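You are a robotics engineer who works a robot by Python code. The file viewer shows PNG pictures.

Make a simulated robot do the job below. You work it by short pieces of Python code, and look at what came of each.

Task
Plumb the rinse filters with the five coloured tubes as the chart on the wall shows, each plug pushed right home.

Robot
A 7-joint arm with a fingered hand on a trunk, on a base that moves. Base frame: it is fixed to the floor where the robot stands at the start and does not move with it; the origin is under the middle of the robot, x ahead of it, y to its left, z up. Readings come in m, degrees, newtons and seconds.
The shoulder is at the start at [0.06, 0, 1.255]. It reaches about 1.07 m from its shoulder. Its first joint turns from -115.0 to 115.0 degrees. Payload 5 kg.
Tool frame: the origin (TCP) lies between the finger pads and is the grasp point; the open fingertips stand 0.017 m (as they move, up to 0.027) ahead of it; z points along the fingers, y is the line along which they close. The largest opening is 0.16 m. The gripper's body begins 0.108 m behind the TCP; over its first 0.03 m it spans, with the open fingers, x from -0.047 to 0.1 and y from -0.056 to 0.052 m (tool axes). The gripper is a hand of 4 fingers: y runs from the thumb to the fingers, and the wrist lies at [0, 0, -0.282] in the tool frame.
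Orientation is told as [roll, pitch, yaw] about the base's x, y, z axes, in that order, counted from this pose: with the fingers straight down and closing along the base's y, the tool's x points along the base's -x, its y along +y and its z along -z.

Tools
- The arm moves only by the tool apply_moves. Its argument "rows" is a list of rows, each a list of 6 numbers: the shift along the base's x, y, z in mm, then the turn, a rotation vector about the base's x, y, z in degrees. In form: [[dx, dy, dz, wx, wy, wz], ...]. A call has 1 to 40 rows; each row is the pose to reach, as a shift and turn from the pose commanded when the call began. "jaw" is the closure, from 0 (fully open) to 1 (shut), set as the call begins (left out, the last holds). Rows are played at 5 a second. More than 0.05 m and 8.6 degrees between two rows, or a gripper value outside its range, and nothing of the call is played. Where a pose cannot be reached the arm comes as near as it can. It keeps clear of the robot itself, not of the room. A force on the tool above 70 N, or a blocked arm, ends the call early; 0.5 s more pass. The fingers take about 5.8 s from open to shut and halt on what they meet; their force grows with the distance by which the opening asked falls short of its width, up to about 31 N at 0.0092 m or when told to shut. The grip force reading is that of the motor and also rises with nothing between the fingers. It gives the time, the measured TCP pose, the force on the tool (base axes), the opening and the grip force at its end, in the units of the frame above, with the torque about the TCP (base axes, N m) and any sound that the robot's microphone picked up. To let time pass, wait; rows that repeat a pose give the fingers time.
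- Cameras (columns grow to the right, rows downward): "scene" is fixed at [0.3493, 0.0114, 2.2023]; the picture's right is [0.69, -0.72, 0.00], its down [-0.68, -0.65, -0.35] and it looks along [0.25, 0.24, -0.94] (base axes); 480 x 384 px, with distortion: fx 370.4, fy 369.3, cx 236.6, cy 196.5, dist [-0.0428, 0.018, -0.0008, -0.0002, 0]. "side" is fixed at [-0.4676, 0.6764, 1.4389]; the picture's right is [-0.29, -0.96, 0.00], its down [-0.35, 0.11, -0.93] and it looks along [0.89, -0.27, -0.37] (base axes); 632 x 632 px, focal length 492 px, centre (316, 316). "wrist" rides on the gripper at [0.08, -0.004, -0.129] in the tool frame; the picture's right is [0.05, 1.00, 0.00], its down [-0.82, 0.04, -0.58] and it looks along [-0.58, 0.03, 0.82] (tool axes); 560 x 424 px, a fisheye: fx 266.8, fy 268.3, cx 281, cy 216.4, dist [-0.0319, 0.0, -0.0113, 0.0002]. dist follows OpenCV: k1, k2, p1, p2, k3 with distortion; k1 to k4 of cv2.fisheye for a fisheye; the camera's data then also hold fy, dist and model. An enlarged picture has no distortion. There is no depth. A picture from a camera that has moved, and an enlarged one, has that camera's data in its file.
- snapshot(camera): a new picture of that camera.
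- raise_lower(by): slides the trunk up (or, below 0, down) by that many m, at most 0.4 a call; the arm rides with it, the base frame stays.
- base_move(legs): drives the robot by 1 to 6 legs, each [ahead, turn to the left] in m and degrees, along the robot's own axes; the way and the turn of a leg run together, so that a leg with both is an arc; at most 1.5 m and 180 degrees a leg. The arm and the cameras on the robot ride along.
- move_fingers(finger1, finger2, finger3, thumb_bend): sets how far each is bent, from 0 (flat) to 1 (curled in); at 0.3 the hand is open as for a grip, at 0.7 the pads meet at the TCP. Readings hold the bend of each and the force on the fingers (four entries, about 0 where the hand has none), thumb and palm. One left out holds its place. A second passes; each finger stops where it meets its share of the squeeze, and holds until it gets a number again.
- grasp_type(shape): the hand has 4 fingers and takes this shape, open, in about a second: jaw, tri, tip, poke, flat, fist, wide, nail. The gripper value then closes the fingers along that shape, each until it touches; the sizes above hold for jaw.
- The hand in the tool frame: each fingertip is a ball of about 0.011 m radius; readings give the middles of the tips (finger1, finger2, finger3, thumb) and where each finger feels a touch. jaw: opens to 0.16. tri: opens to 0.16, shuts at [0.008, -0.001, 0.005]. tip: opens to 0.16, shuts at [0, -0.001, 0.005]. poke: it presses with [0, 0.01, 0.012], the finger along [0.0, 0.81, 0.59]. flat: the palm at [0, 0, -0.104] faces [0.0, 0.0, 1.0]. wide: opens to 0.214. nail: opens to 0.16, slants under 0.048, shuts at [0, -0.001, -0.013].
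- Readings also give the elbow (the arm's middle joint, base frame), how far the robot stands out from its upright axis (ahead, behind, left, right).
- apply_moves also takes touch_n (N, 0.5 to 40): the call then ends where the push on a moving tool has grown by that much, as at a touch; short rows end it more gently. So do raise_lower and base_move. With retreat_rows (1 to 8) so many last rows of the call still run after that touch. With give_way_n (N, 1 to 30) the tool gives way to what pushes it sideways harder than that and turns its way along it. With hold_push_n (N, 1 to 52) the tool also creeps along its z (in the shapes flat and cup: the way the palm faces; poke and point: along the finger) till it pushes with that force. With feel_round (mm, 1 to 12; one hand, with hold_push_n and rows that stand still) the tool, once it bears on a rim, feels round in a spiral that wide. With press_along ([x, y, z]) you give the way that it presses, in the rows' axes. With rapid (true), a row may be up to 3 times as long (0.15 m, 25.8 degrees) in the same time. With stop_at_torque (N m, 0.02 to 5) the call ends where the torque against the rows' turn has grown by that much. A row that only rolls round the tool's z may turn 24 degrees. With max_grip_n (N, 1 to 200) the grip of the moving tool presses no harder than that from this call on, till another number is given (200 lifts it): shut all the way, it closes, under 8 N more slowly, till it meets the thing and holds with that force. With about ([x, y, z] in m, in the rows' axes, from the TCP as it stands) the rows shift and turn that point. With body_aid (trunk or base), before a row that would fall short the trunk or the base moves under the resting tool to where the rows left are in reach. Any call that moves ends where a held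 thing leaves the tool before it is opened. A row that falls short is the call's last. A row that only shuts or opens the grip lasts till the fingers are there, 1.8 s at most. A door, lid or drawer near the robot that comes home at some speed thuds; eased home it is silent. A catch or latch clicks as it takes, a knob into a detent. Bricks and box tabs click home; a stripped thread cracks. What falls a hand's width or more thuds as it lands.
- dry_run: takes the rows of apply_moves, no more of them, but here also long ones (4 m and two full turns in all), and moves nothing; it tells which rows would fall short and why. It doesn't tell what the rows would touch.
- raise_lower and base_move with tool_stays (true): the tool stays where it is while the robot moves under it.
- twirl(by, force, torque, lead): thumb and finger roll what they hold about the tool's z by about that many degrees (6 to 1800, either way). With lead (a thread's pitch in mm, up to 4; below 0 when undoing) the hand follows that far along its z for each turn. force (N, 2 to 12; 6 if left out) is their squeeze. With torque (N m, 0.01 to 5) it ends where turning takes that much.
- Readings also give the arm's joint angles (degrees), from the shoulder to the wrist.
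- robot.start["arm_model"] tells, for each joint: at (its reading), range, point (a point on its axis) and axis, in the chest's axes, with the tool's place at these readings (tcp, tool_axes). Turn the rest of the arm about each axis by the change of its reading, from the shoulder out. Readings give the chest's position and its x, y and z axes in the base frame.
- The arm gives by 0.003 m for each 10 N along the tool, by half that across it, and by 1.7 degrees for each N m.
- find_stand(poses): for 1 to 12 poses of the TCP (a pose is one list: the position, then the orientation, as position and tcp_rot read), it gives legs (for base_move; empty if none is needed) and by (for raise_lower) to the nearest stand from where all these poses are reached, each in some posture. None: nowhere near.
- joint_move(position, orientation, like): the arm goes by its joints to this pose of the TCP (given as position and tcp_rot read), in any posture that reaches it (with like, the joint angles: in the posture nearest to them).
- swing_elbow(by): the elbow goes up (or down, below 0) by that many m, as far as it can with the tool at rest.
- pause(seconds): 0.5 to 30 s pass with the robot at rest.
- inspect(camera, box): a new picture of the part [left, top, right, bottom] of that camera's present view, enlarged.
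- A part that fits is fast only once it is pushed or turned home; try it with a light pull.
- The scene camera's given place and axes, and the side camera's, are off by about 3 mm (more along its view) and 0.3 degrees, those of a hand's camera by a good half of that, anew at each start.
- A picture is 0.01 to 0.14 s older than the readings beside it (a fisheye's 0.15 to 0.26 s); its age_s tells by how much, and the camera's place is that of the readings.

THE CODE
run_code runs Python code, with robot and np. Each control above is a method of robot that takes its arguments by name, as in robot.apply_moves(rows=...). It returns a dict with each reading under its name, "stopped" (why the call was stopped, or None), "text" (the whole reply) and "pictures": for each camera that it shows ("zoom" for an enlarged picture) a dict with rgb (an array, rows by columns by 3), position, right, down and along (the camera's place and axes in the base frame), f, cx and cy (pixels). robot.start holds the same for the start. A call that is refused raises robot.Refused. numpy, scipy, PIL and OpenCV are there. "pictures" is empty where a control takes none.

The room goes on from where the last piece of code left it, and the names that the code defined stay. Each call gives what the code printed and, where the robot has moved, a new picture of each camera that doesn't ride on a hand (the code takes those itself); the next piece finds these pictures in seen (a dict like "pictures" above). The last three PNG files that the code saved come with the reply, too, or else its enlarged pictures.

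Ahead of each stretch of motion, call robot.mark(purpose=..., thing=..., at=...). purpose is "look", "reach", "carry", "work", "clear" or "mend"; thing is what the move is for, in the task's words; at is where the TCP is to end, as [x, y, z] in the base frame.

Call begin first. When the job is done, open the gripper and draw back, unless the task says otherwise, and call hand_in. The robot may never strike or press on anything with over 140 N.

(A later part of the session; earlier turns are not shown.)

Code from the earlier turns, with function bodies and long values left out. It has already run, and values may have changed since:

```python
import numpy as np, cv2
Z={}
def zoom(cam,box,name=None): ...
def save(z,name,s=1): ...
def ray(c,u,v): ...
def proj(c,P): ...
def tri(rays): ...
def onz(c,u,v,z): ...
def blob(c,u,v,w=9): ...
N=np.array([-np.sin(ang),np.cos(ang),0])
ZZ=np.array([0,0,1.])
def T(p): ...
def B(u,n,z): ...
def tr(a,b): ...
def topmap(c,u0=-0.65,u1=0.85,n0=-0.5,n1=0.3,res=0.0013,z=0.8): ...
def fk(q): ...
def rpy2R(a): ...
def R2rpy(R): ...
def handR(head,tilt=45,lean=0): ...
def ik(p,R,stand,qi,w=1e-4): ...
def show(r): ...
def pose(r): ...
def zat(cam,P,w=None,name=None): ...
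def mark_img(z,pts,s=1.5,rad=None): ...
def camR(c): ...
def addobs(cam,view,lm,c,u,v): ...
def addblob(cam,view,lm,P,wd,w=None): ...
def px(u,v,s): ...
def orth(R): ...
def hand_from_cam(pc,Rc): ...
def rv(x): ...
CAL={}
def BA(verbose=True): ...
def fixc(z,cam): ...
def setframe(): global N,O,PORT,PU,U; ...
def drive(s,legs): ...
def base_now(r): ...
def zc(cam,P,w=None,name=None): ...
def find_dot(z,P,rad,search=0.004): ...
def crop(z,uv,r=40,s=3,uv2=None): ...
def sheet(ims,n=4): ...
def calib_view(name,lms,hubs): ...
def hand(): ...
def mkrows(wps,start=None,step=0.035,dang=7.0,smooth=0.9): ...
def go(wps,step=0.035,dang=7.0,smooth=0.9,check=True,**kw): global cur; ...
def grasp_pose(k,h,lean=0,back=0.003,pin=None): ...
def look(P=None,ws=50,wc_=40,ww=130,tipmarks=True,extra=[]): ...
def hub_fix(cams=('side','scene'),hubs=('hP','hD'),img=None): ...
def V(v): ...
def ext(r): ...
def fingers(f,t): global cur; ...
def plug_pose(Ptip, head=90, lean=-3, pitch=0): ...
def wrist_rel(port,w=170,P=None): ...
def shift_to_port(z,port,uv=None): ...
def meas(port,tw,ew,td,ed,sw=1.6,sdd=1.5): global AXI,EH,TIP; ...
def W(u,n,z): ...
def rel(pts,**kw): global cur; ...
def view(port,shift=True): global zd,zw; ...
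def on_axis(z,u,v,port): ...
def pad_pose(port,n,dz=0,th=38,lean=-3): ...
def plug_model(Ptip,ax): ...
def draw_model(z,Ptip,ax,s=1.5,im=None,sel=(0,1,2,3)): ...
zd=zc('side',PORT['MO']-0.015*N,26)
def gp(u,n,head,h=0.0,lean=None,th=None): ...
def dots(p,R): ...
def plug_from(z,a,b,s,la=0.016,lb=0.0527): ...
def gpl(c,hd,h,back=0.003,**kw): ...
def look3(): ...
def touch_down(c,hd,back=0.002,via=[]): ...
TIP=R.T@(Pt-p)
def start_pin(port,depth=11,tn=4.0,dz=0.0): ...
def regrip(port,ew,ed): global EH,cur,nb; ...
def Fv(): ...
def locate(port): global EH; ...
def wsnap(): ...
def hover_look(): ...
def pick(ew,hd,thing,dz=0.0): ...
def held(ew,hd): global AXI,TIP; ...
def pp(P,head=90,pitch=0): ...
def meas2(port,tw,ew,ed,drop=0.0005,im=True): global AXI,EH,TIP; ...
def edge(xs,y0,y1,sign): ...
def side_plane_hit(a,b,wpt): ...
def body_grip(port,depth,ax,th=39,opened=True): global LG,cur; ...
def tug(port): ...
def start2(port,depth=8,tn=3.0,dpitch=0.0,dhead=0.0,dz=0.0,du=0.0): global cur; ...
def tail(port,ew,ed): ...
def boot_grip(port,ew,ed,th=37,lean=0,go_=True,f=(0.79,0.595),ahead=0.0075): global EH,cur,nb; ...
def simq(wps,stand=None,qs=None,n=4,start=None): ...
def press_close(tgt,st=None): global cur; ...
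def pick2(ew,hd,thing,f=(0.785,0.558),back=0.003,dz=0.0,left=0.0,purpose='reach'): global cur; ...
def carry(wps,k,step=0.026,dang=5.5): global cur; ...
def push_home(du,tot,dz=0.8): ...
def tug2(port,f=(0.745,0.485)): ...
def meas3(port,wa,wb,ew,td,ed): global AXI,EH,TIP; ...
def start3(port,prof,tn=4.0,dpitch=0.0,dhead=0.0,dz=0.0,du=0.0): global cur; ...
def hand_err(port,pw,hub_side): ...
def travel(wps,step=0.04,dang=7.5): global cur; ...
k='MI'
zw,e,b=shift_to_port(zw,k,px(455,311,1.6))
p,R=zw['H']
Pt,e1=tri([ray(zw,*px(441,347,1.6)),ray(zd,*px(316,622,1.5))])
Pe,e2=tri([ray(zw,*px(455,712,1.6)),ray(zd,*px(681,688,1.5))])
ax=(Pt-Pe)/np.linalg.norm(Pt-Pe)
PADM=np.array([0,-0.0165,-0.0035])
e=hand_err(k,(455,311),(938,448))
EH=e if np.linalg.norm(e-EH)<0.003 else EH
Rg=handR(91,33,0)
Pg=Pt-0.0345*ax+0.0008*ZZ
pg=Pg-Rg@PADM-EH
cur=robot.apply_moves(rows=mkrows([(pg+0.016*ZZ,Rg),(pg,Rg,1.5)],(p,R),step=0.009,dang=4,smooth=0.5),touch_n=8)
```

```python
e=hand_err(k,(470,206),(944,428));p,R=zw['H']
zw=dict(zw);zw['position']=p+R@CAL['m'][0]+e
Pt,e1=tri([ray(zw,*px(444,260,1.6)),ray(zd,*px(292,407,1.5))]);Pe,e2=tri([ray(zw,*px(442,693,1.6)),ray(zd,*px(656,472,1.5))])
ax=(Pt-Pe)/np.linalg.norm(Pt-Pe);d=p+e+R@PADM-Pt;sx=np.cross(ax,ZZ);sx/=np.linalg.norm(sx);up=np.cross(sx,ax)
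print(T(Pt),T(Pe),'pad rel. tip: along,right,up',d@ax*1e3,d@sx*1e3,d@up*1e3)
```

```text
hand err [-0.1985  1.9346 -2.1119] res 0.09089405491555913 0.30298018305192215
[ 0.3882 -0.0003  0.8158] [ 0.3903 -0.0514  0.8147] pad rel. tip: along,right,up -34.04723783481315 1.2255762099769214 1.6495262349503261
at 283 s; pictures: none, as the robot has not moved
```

```python
EH=e
fingers(0.782,0.563)
hand();view(k,shift=False)
```

```text
t 284.1 stopped None pos [ 0.4074 -0.0338  0.8154] rot [-0.2, 32.9, -130.5] F [0.1512 0.1309 0.1   ] q [-40.7, 70.6, -8.8, 100.9, -8.9, -29.3, 117.3]
   bend [1.0, 0.76, 1.0, 0.46] ff [0.0, 9.6, 0.0, 0.0, 9.9, 0.1] w 0.0434 tips [[0.0299, -0.0251, -0.0523], [-0.0006, -0.0009, -0.0038], [-0.0291, -0.0258, -0.0524], [-0.0006, -0.0329, -0.0026]]
   ['mean force: [-0.38, 0.16, 0.84]', 'touch: [-, [0.0003, -0.009, -0.0038], -, [0.0003, -0.0233, -0.0024]]']
   gf 9.9
at 284 s; pictures: scene, side, a.png, b.png
```

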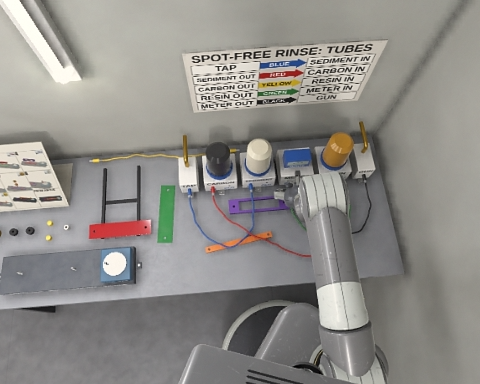

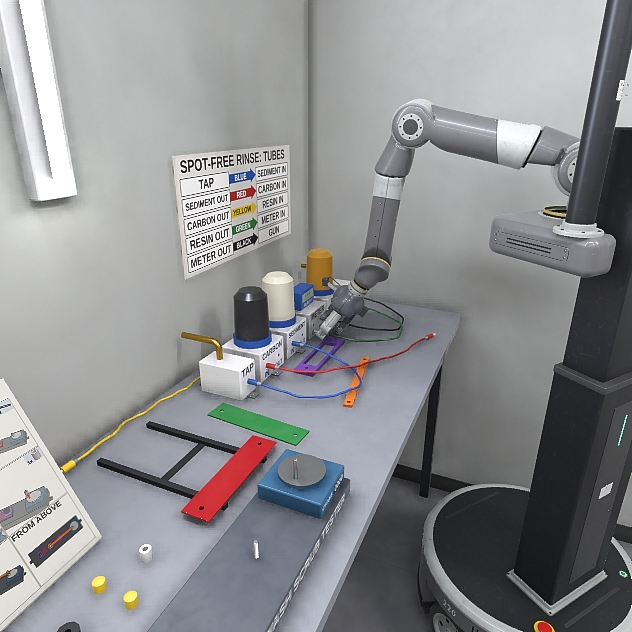

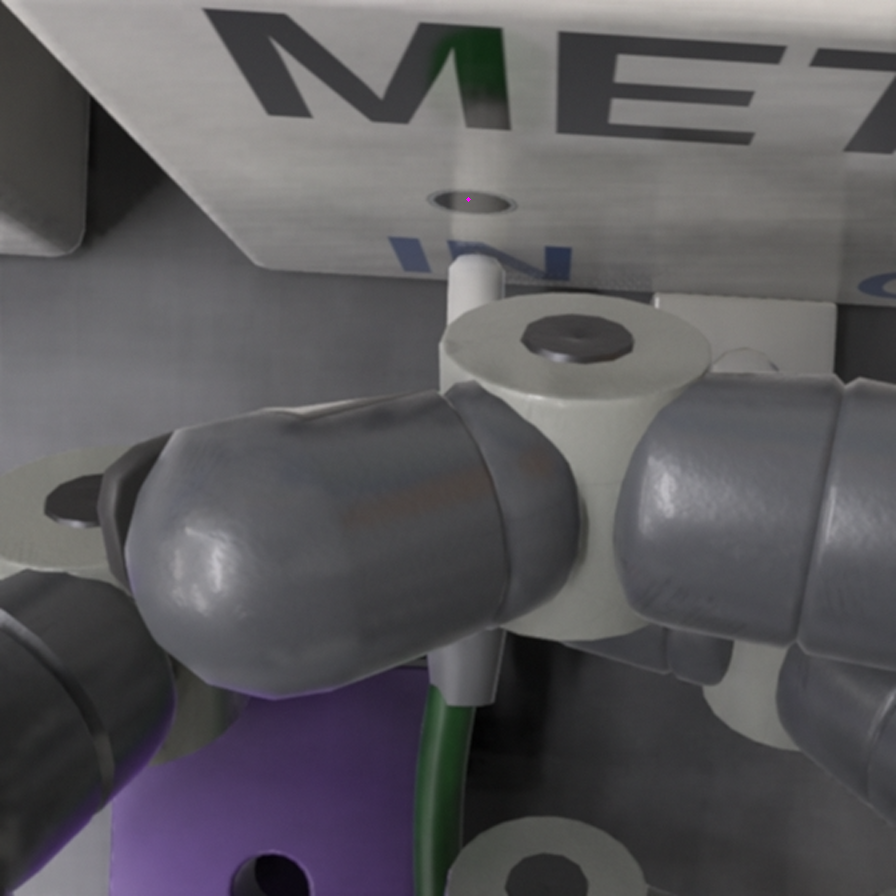

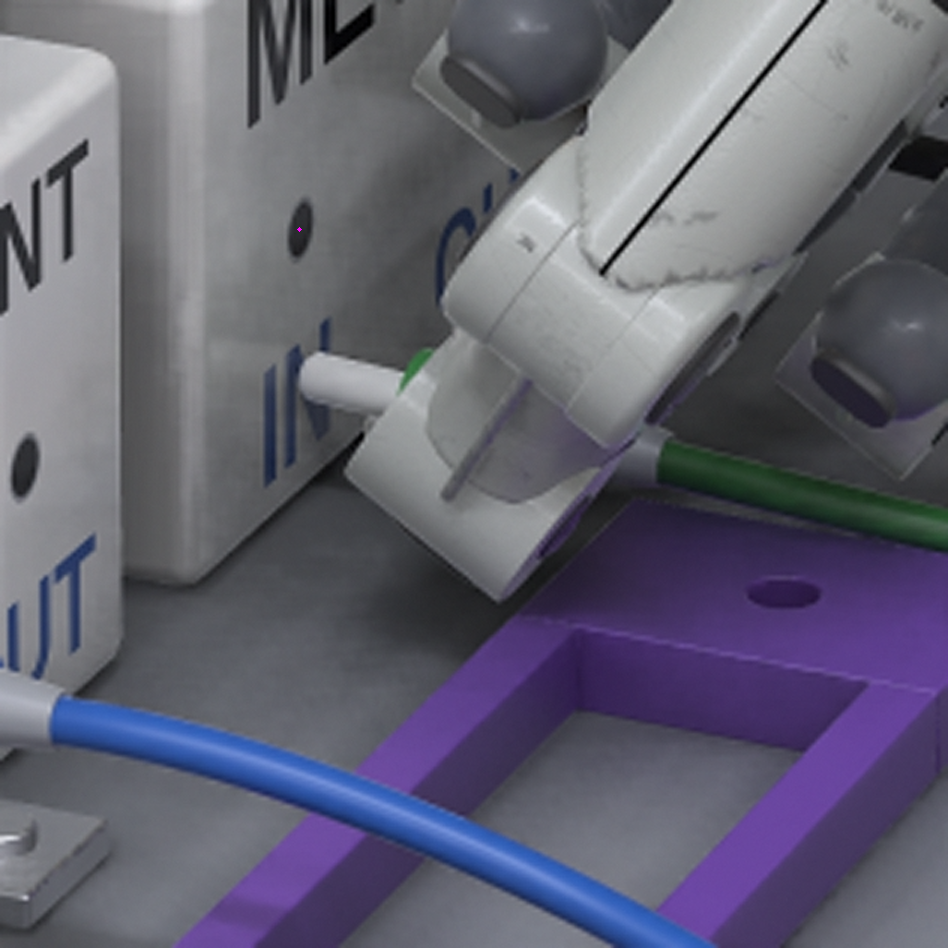

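```python
zw,e,b=shift_to_port(zw,k,px(472,201,1.6))
meas(k,(477,262),(467,703),(312,377),(666,462))
def to_front(port,gap=3.0,dpitch=0,dhead=0,via=None):
    global cur
    p,R=zw['H'];Rn=rv(np.radians(W(dpitch,0,dhead)))@R;pn=PORT[port]-gap/1e3*N-EH-Rn@TIP
    cur=robot.apply_moves(rows=mkrows(([(p+via,R)] if via is not None else [])+[(pn,Rn)],(p,R),step=0.008,dang=3,smooth=0.5));show(cur);ext(cur)
    hand();hand();view(port,shift=False)
robot.mark(purpose='carry',thing='green tube plug to METER IN',at=(PORT[k]+W(0.016,-0.035,-0.003)).tolist())
to_front(k,3.5,dpitch=-2,dhead=-1,via=W(0,-0.003,0.005))
```

```text
tip-port mm [ -0.4494  -1.5543 -20.5805] len 0.051200223718941576 head 90.90817909061737 pitch 3.803161303585532 res 0.0005591171646450262 0.0002994238575648058
TIP [ 0.0287 -0.0148  0.0142] AXI [ 0.8724 -0.0068  0.4887] theta 29.25542303303084
t 285.8 stopped None pos [ 0.4056 -0.0379  0.8357] rot [-0.3, 31.0, -131.0] F [ 0.9017 -0.2774 -0.7   ] q [-40.2, 66.9, -7.8, 102.8, -11.1, -25.0, 116.6]
   bend [1.0, 0.77, 1.0, 0.46] ff [0.0, 9.6, 0.0, 0.1, 10.0, 0.0] w 0.0434 tips [[0.0299, -0.0251, -0.0523], [0.0009, -0.0023, -0.0043], [-0.0291, -0.0258, -0.0524], [0.0006, -0.0344, -0.0022]]
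   ['touch: [-, [0.0, -0.0107, -0.0042], -, [0.0, -0.0247, -0.0029]]']
at 286 s; pictures: scene, side, a.png, b.png
```

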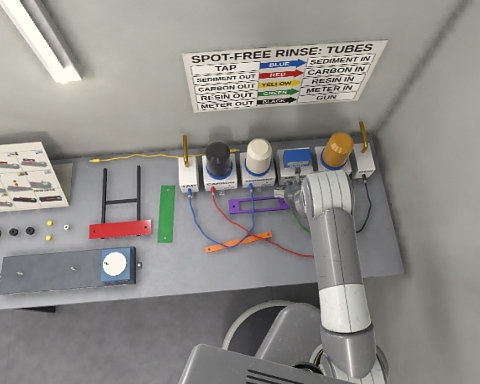

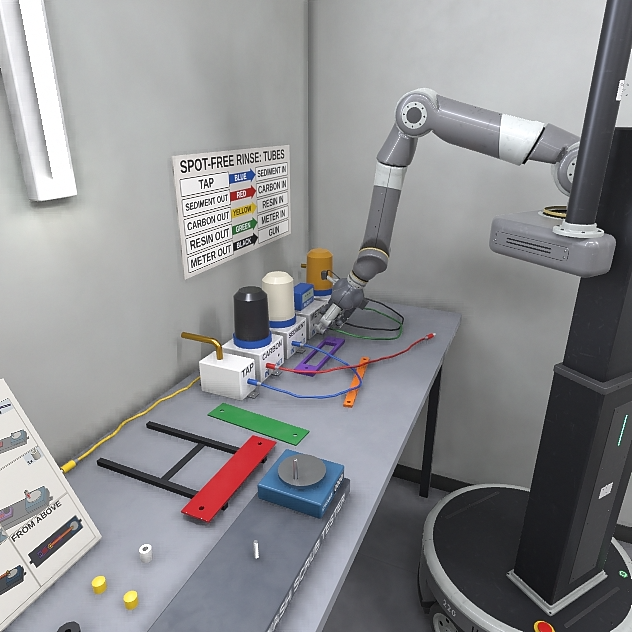

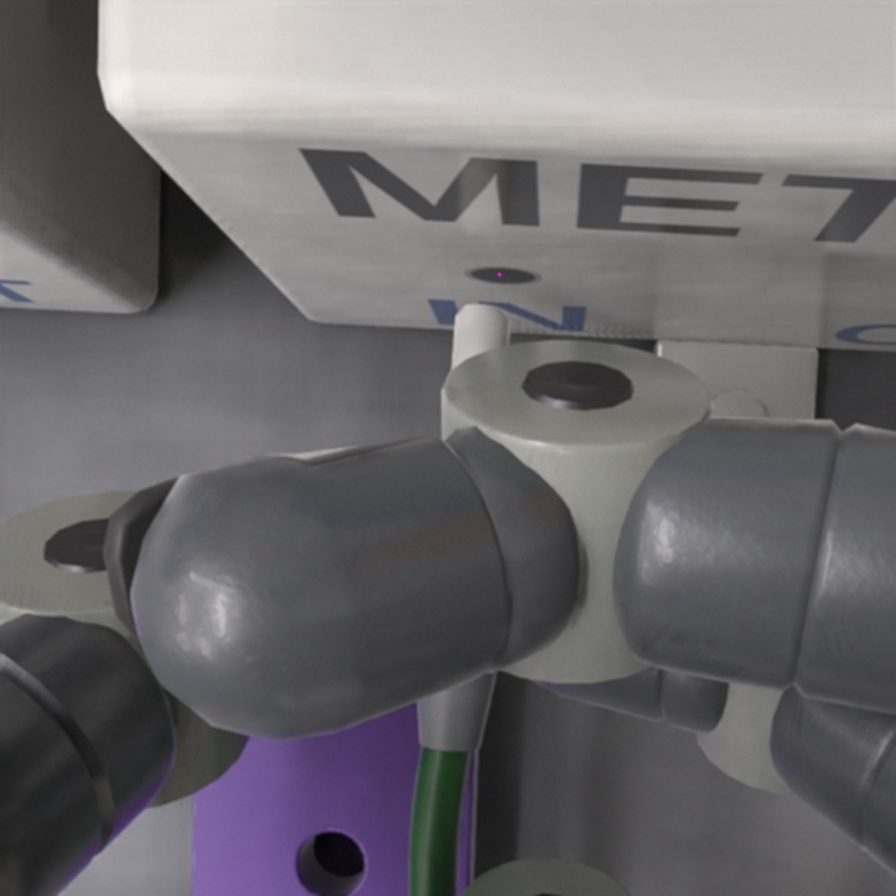

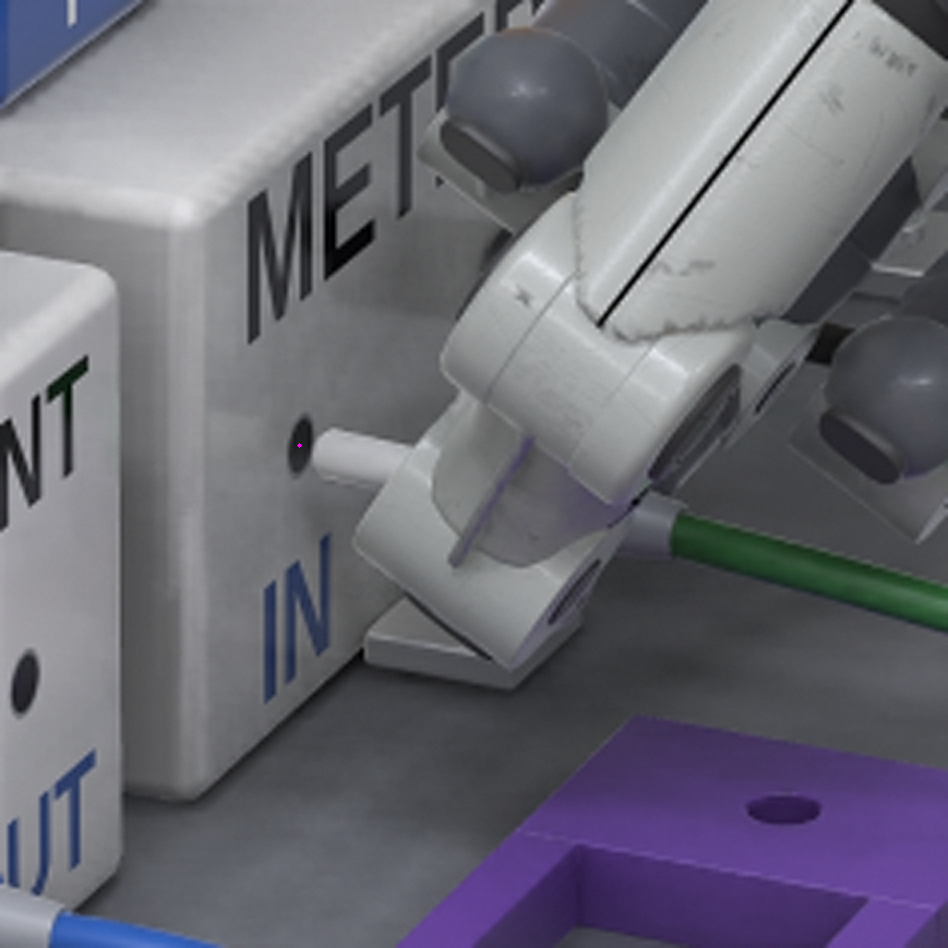

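```python
zw,e,b=shift_to_port(zw,k,px(504,275,1.6))
meas(k,(483,312),(448,747),(324,454),(679,534))
```

```text
tip-port mm [-2.2561 -4.5567  0.358 ] len 0.05169852569485443 head 87.20165872486187 pitch 1.4332784106456362 res 9.103925047752603e-05 0.0002004330844794504
TIP [ 0.029  -0.0144  0.014 ] AXI [0.8674 0.0481 0.4953] theta 29.725128511590192
at 286 s; pictures: none, as the robot has not moved
```

```python
robot.mark(purpose='work',thing='green tube plug into METER IN',at=(PORT[k]+W(0.016,-0.022,-0.003)).tolist())
rel([(1.5,0.8,-0.3),(2.1,2,-0.35),(2.1,4.5,-0.35),(2.2,7,-0.2),(3.0,10.5,0.2),(3.2,14,0.3),(3.2,17,0.3)],touch_n=7)
hand();view(k,shift=False)
```

```text
t 287.7 stopped None pos [ 0.4088 -0.0212  0.8366] rot [-0.4, 30.7, -131.0] F [-1.1359 -6.9368 -0.2   ] q [-39.6, 67.6, -7.7, 99.7, -14.3, -22.1, 118.2]
   bend [1.0, 0.77, 1.0, 0.46] ff [0.0, 9.6, 0.0, 0.0, 11.3, 0.1] w 0.0433 tips [[0.0299, -0.0251, -0.0523], [0.0009, -0.0023, -0.0043], [-0.0291, -0.0258, -0.0524], [0.0006, -0.0344, -0.0022]]
   ['touch: [-, [-0.0007, -0.0102, -0.0038], -, [-0.0005, -0.0247, -0.0034]]']
at 288 s; pictures: scene, side, a.png, b.png
```

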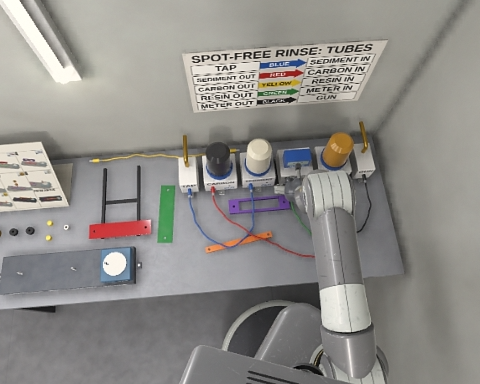

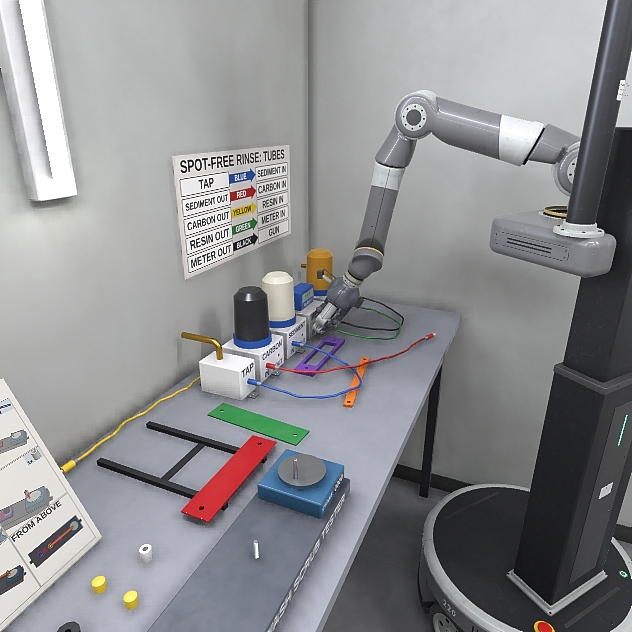

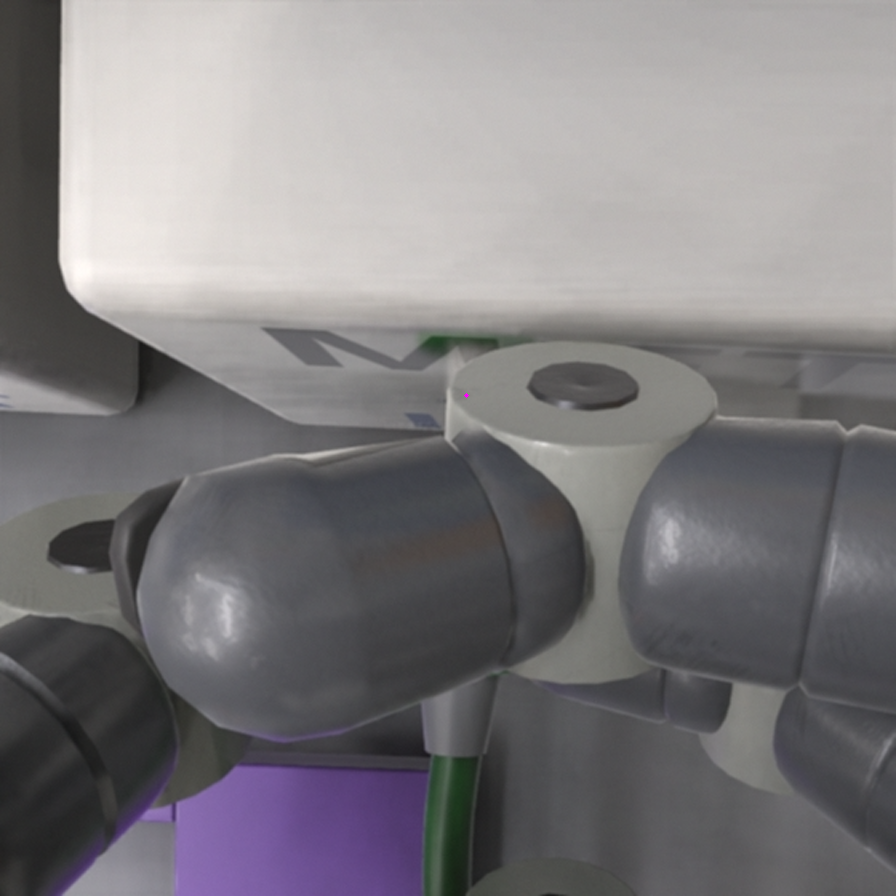

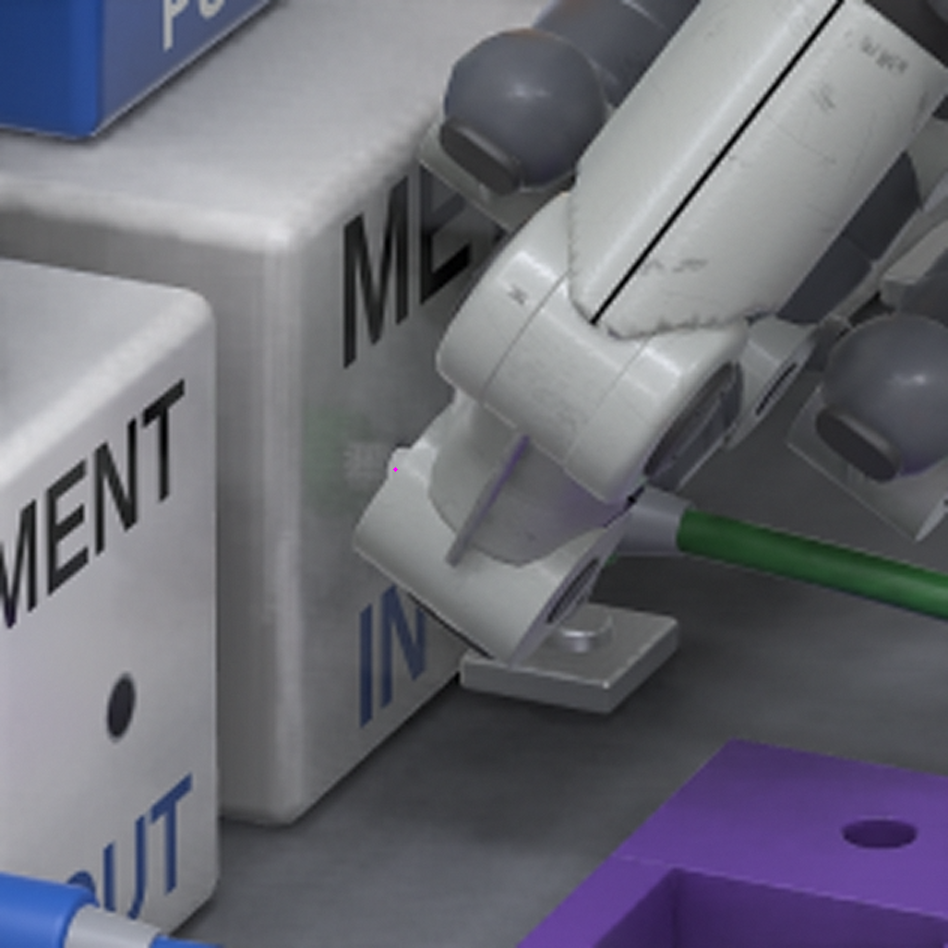

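```python
rel([(-0.3,-2,0),(-0.5,-4,0)])
fingers(0.73,0.52)
hand();view(k,shift=False)
```

```text
t 288.3 stopped None pos [ 0.4107 -0.023   0.8364] rot [-0.3, 30.8, -131.2] F [-2.2664  2.0059 -0.3   ] q [-39.8, 67.5, -7.9, 100.1, -13.7, -22.7, 118.1]
   bend [1.0, 0.77, 1.0, 0.46] ff [0.0, 8.7, 0.1, 0.0, 11.0, 0.1] w 0.0433 tips [[0.0299, -0.0251, -0.0523], [0.0009, -0.0023, -0.0043], [-0.0291, -0.0258, -0.0524], [0.0006, -0.0344, -0.0022]]
   ['touch: [-, [-0.0006, -0.0104, -0.0043], -, [-0.0002, -0.024, -0.0031]]']
t 289.5 stopped None pos [ 0.4109 -0.0239  0.8381] rot [-0.4, 30.8, -131.4] F [0.1262 0.7708 0.4   ] q [-39.8, 67.5, -7.9, 100.2, -13.6, -22.7, 118.1]
   bend [1.0, 0.73, 1.0, 0.47] ff [0.1, 0.1, 0.0, 0.0, 0.1, 0.0] w 0.0433 tips [[0.0299, -0.0251, -0.0523], [-0.0001, 0.0035, 0.0023], [-0.0291, -0.0258, -0.0524], [0.0005, -0.0376, -0.0037]]
   ['mean force: [-0.25, 0.43, 0.07]']
   gf 0.1
at 290 s; pictures: scene, side, a.png, b.png
```

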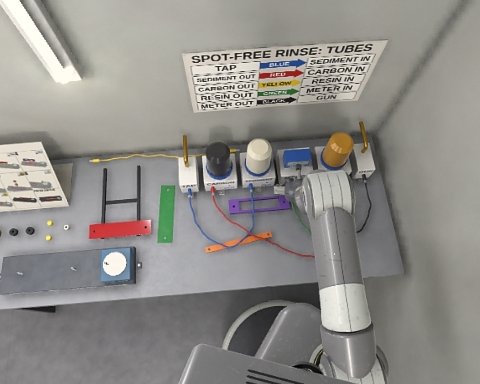

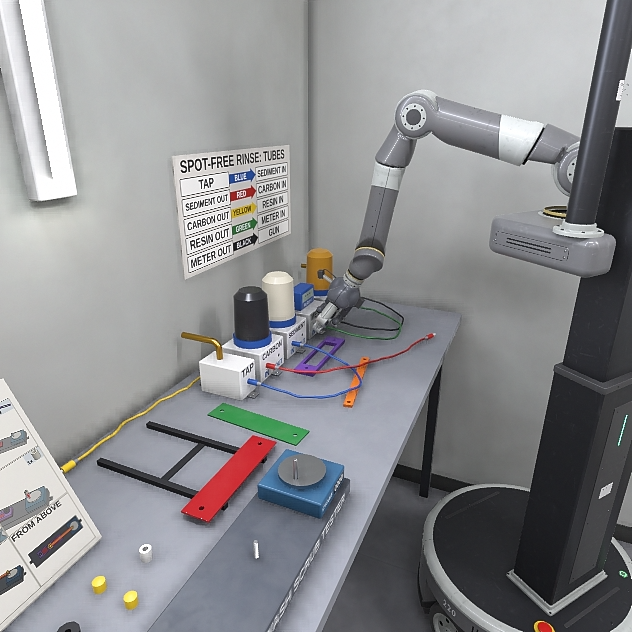

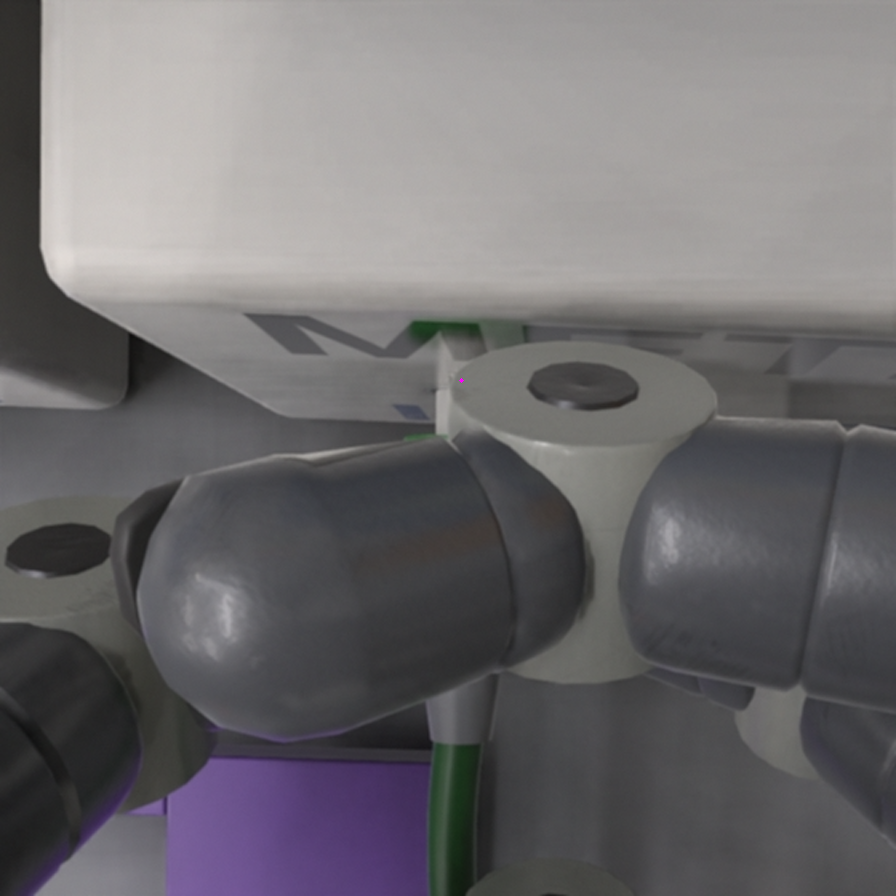

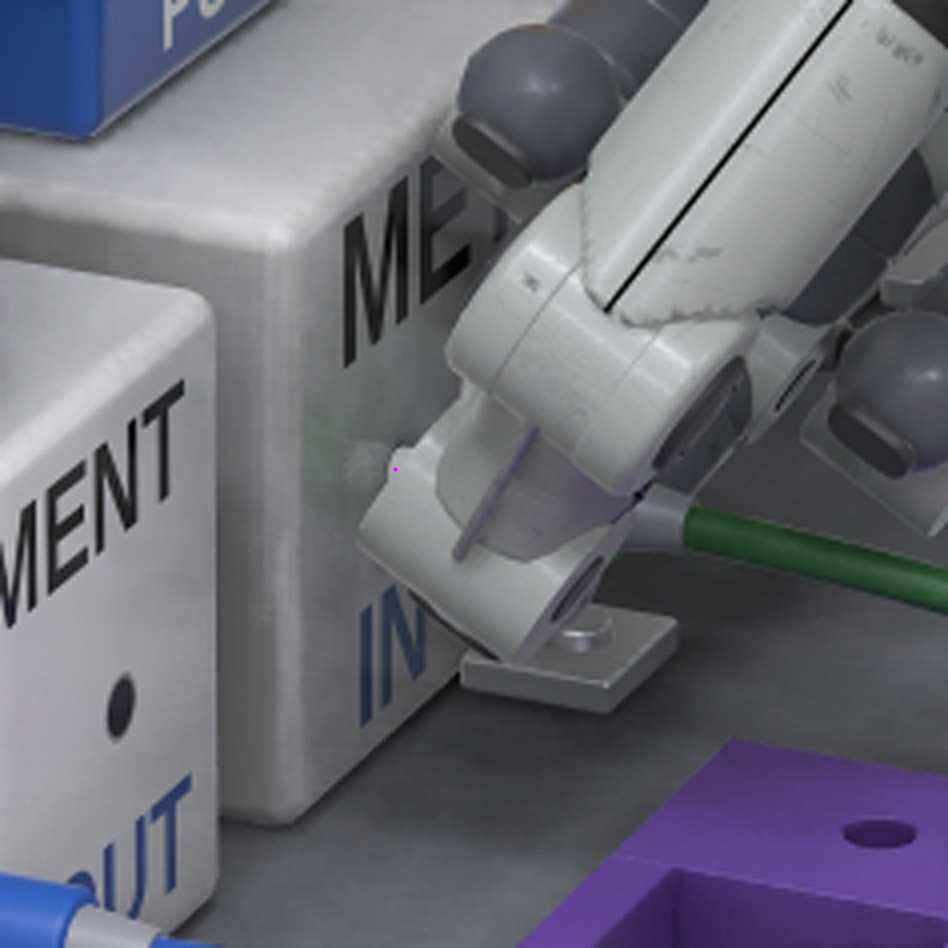

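```python
PAD=np.array([0,-0.0155,-0.005])
tail(k,(460,741),(692,528))
boot_grip(k,(460,741),(692,528),th=33,f=(0.80,0.575),ahead=0.003)
hand();view(k,shift=False)
```

```text
side only: depth 9.66144270135117 sag -1.033873556666065 pitch 1.3992559928635149
tri [  0.339  -42.6753  -1.0577] 0.00045545969613018373 in hand [-0.015  -0.0162 -0.0111] was [-0.0162 -0.0169 -0.0118]
depth 9.674067764551278 sag -1.033873556666065 hand err [-1.1744  0.8378  0.    ] old [-0.6416  0.0818  0.0499]
t 290.6 stopped None pos [ 0.4083 -0.0372  0.836 ] rot [-0.1, 33.1, -130.8] F [-0.4131  0.1714 -0.5   ] q [-41.4, 67.7, -9.4, 103.6, -9.0, -29.3, 117.9]
   bend [1.0, 0.73, 1.0, 0.47] ff [0.1, 0.0, 0.0, 0.1, 0.0, 0.0] w 0.0433 tips [[0.0299, -0.0251, -0.0523], [-0.0001, 0.0035, 0.0023], [-0.0291, -0.0258, -0.0524], [0.0005, -0.0376, -0.0037]]
t 291.8 stopped None pos [ 0.4098 -0.0375  0.8346] rot [-0.1, 33.1, -130.8] F [-0.0803  0.8565 -0.2   ] q [-41.4, 67.8, -9.4, 103.4, -9.0, -29.1, 117.8]
   bend [1.0, 0.77, 1.0, 0.43] ff [0.0, 9.0, 0.0, 0.0, 9.5, 0.1] w 0.0415 tips [[0.0299, -0.0251, -0.0523], [0.0001, -0.0039, -0.0048], [-0.0291, -0.0258, -0.0524], [-0.0003, -0.0295, -0.0048]]
   ['mean force: [-0.01, 0.29, 0.17]', 'touch: [-, [0.0019, -0.0112, -0.0055], -, [0.0046, -0.0214, -0.0033]]']
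   gf 9.0
at 292 s; pictures: scene, side, a.png, b.png
```

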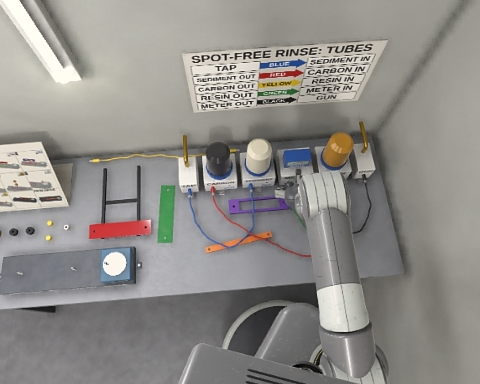

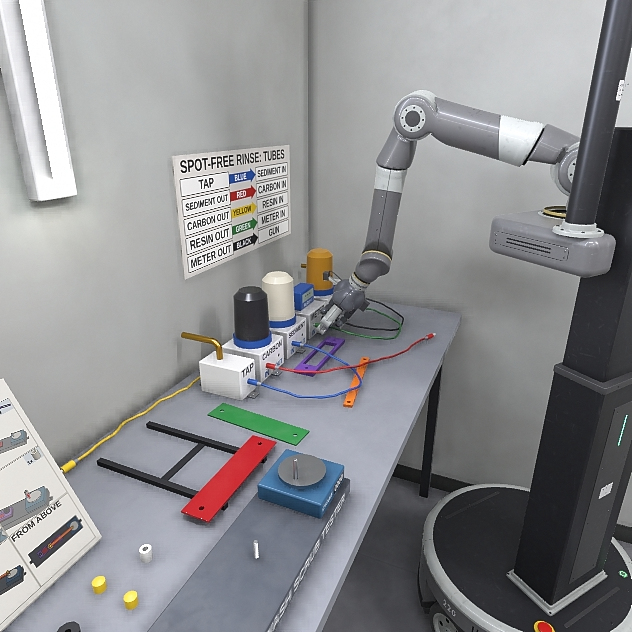

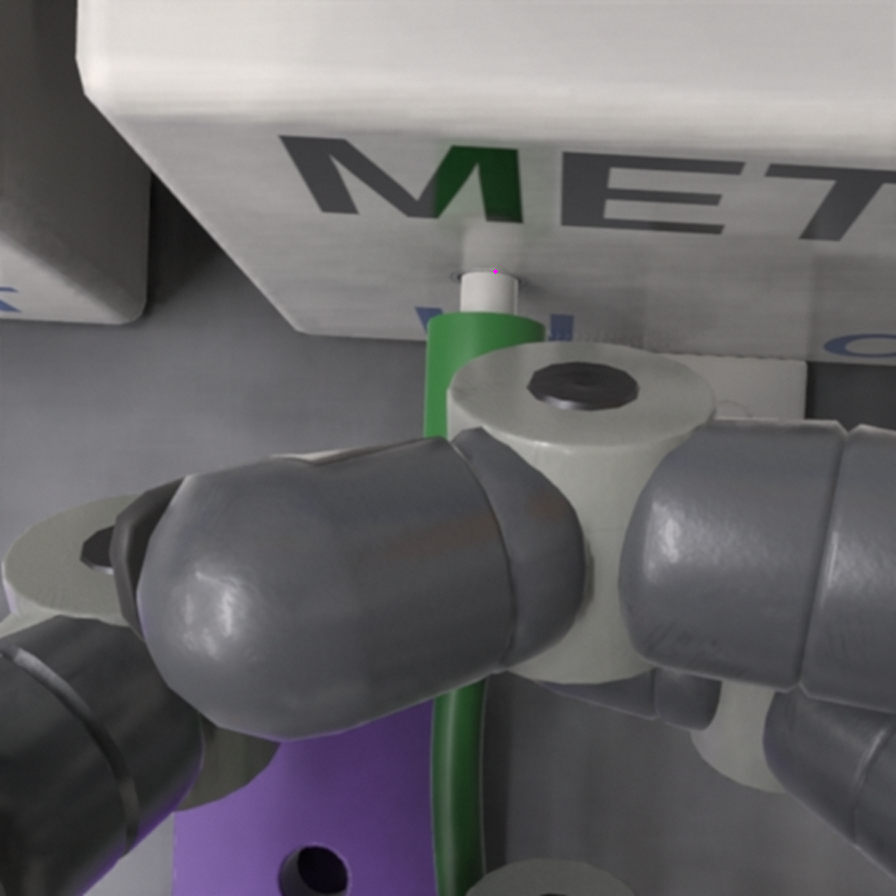

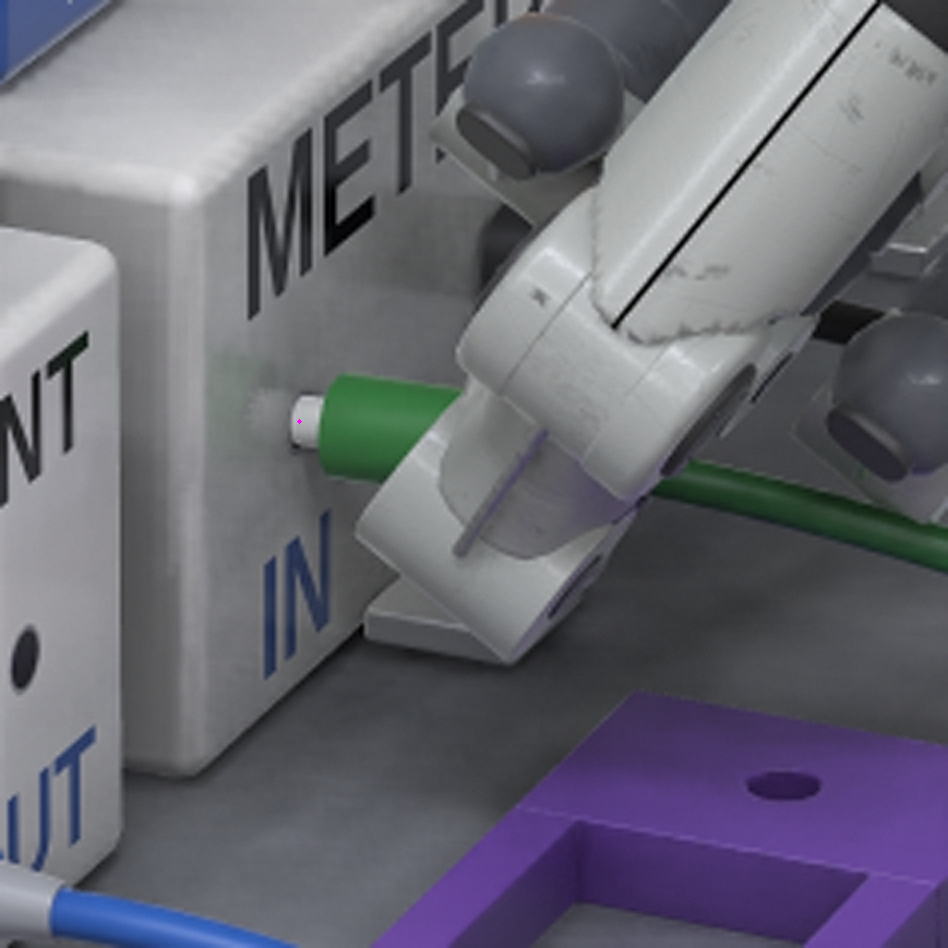

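```python
push_home(0.0,20,1.0)
snap='snap' in cur['text']
if snap:
    tug2(k,f=(0.752,0.49))
    z=zc('scene',B(0.5,-0.32,0.8),60,'s1');save(mark_img(z,[],2),'b')
    z=zc('side',B(0.52,-0.335,0.8),40,'s2');save(mark_img(z,[],1.5),'c')
```

```text
t 293.3 stopped None pos [ 0.4088 -0.028   0.8337] rot [0.1, 32.4, -130.0] F [ -2.9691 -19.6368  -2.    ] q [-40.4, 68.3, -8.5, 101.2, -11.1, -26.4, 117.2]
   bend [1.0, 0.78, 1.0, 0.43] ff [0.0, 12.4, 0.1, 0.1, 19.3, 0.0] w 0.0406 tips [[0.0299, -0.0251, -0.0523], [0.0, -0.0028, -0.0071], [-0.0291, -0.0258, -0.0524], [-0.0002, -0.03, -0.006]]
   ['touch: [-, [0.0031, -0.0102, -0.0055], -, [0.0053, -0.0218, -0.0043]]', 'heard: snap']
t 294.2 stopped None pos [ 0.4071 -0.0308  0.8352] rot [-0.1, 33.1, -130.6] F [-1.5955  4.439   0.    ] q [-41.1, 68.0, -8.9, 102.5, -8.8, -28.3, 116.9]
   bend [1.0, 0.77, 1.0, 0.58] ff [0.1, 8.4, 0.1, 0.1, 9.8, 0.0] w 0.0411 tips [[0.0299, -0.0251, -0.0523], [-0.0004, -0.0013, -0.0061], [-0.0301, -0.025, -0.0529], [0.0002, -0.0283, -0.0048]]
   ['touch: [-, [0.0016, -0.0112, -0.0059], -, [0.0042, -0.0191, -0.0035]]']
t 295.1 stopped None pos [ 0.4081 -0.0336  0.8354] rot [-0.1, 33.0, -130.8] F [-0.4535 -0.3928 -0.1   ] q [-41.0, 67.8, -8.9, 102.9, -8.8, -28.5, 117.0]
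   bend [1.0, 0.75, 1.0, 0.43] ff [0.0, 0.0, 0.0, 0.1, 0.0, 0.0] w 0.0446 tips [[0.0299, -0.0251, -0.0523], [-0.0002, -0.0006, -0.0014], [-0.0309, -0.0261, -0.0526], [0.0, -0.0432, -0.0045]]
   ['mean force: [0.65, 1.26, 0.03]']
   gf 0.0
at 295 s; pictures: scene, side, a.png, b.png, c.png
```

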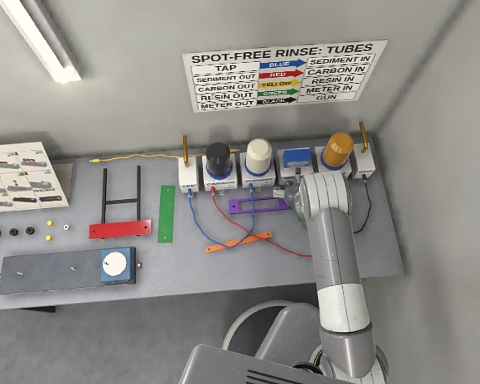

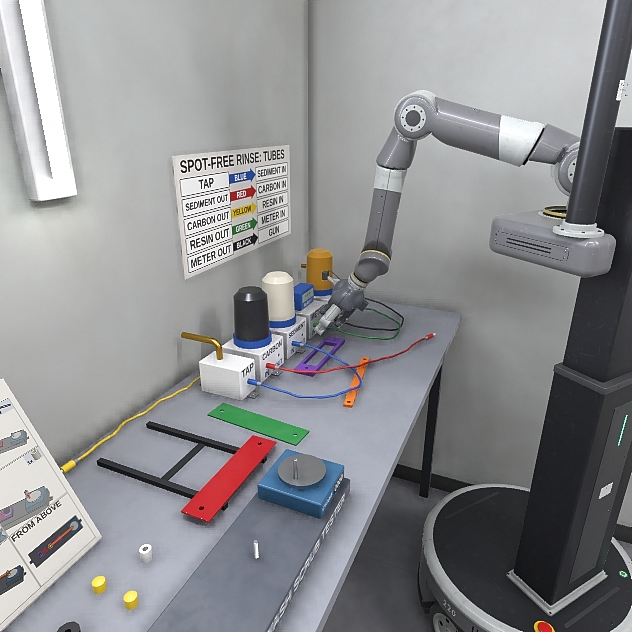

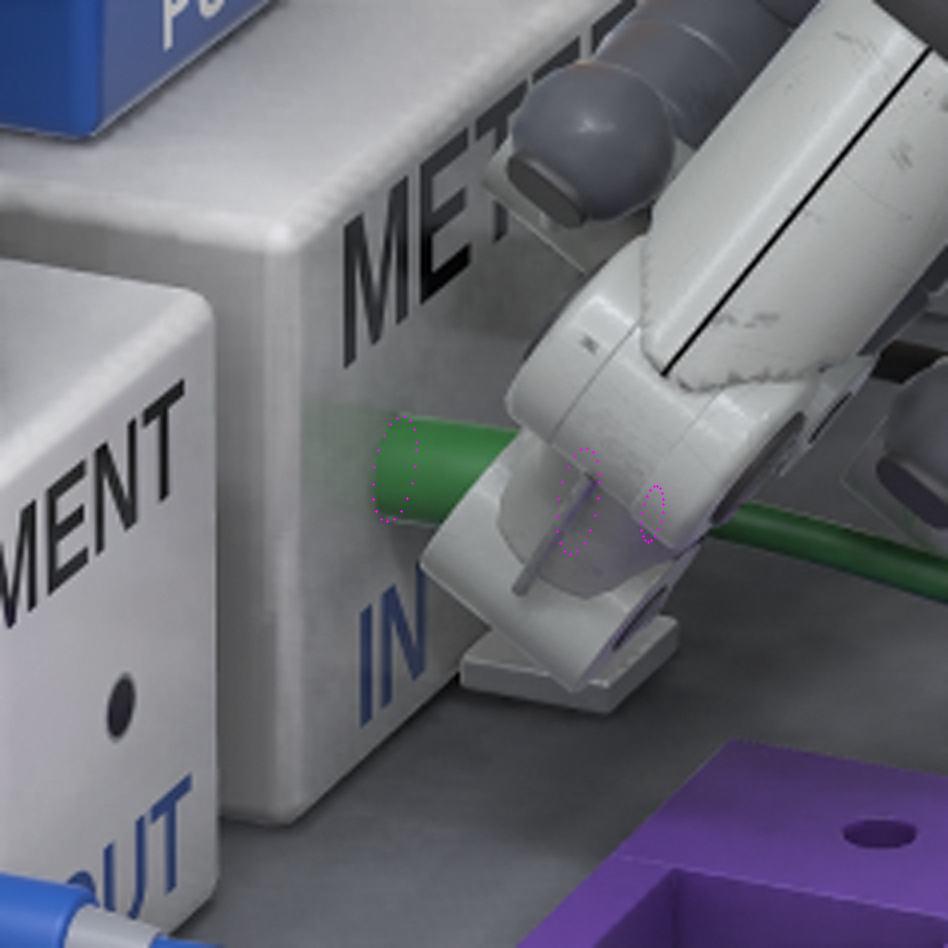

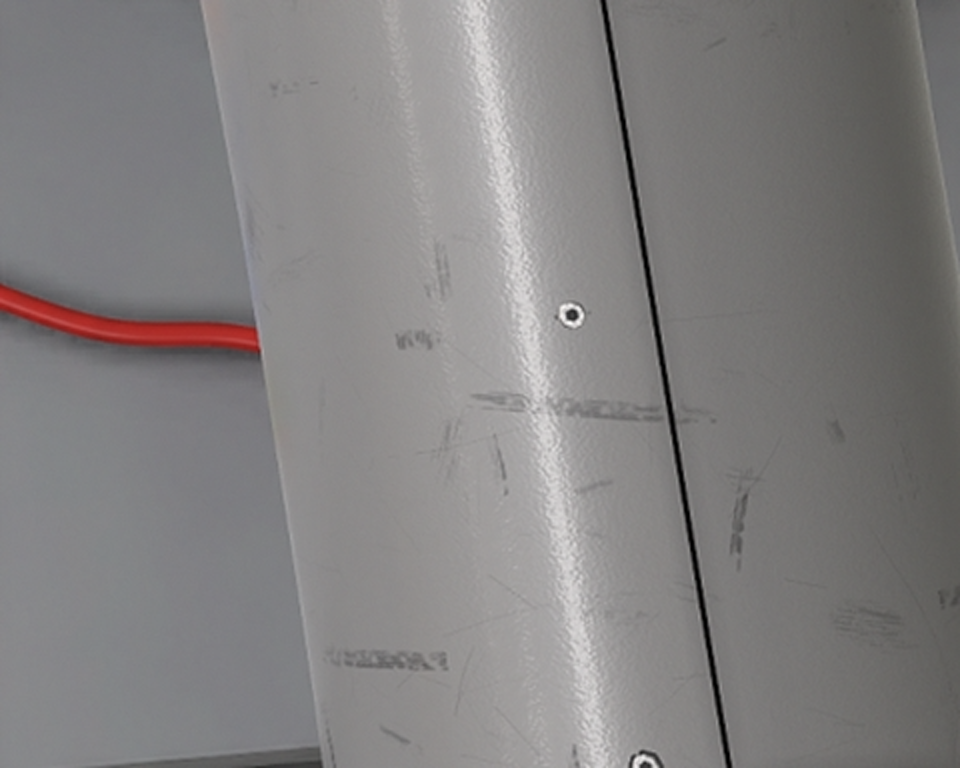

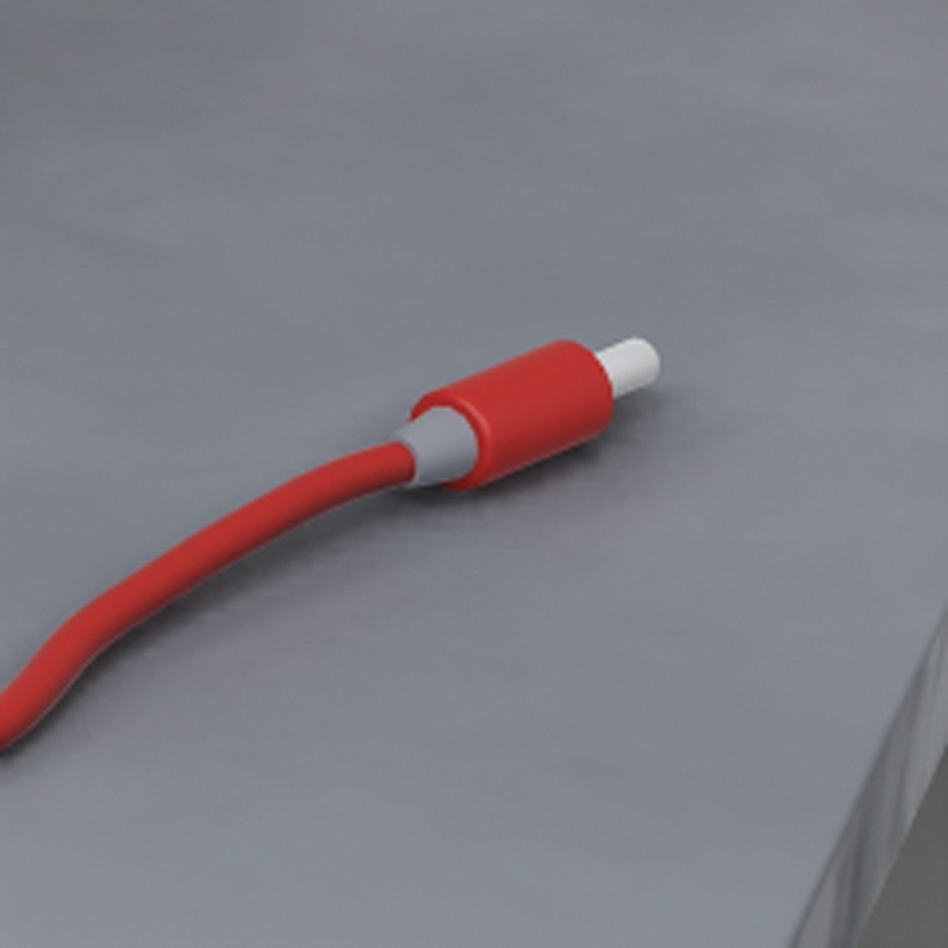

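```python
c,hd=plug_from(Z['s2'],(638,363),(404,461),1.5,0.0,0.0527)
p,R=hand()
wps=[(p+W(0.004,-0.008,0.036),R,2.2),gp(0.43,-0.17,50,0.085),gp(0.505,-0.315,-12,0.065),gpl(c,hd,0.04,0.005),(*gpl(c,hd,0.018,0.005),1.5)]
simq(wps)
robot.mark(purpose='reach',thing='red tube plug',at=gpl(c,hd,0)[0].tolist())
travel(wps)
```

```text
centre [ 0.5258 -0.3391  0.8065] head -25.953973125876196 len err -0.0031058433484013326
[-33.  62.   0. 108.   1. -27.  99.] 0.0
[-42.  57.   0. 128.  50. -46. 111.] 0.0
[-43.  60.   0. 126. 108. -41. 113.] 0.0
[-39.  64.   0. 121. 120. -40. 111.] 0.0
[-39.  67.  -0. 118. 118. -39. 113.] 0.0
20 every row is in reach
fingertips at the last pose, as now bent (base frame): [[0.783, -0.067, 0.889], [0.764, -0.081, 0.829], [0.766, -0.021, 0.854], [0.804, -0.062, 0.833]]
t 299.6 stopped None pos [ 0.5153 -0.3512  0.8261] rot [-2.4, 35.7, 112.1] F [ 0.2619 -0.3024  0.9   ] q [-91.2, 91.8, -47.4, 117.8, 61.1, 39.1, 156.9]
   bend [1.0, 0.75, 1.0, 0.46] ff [0.0, 0.0, 0.0, 0.0, 0.0, 0.0] w 0.0445 tips [[0.0299, -0.0251, -0.0523], [-0.0002, -0.0006, -0.0014], [-0.0309, -0.0261, -0.0526], [-0.0003, -0.0451, -0.0048]]
at 300 s; pictures: scene, side, a.png, b.png, c.png
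```

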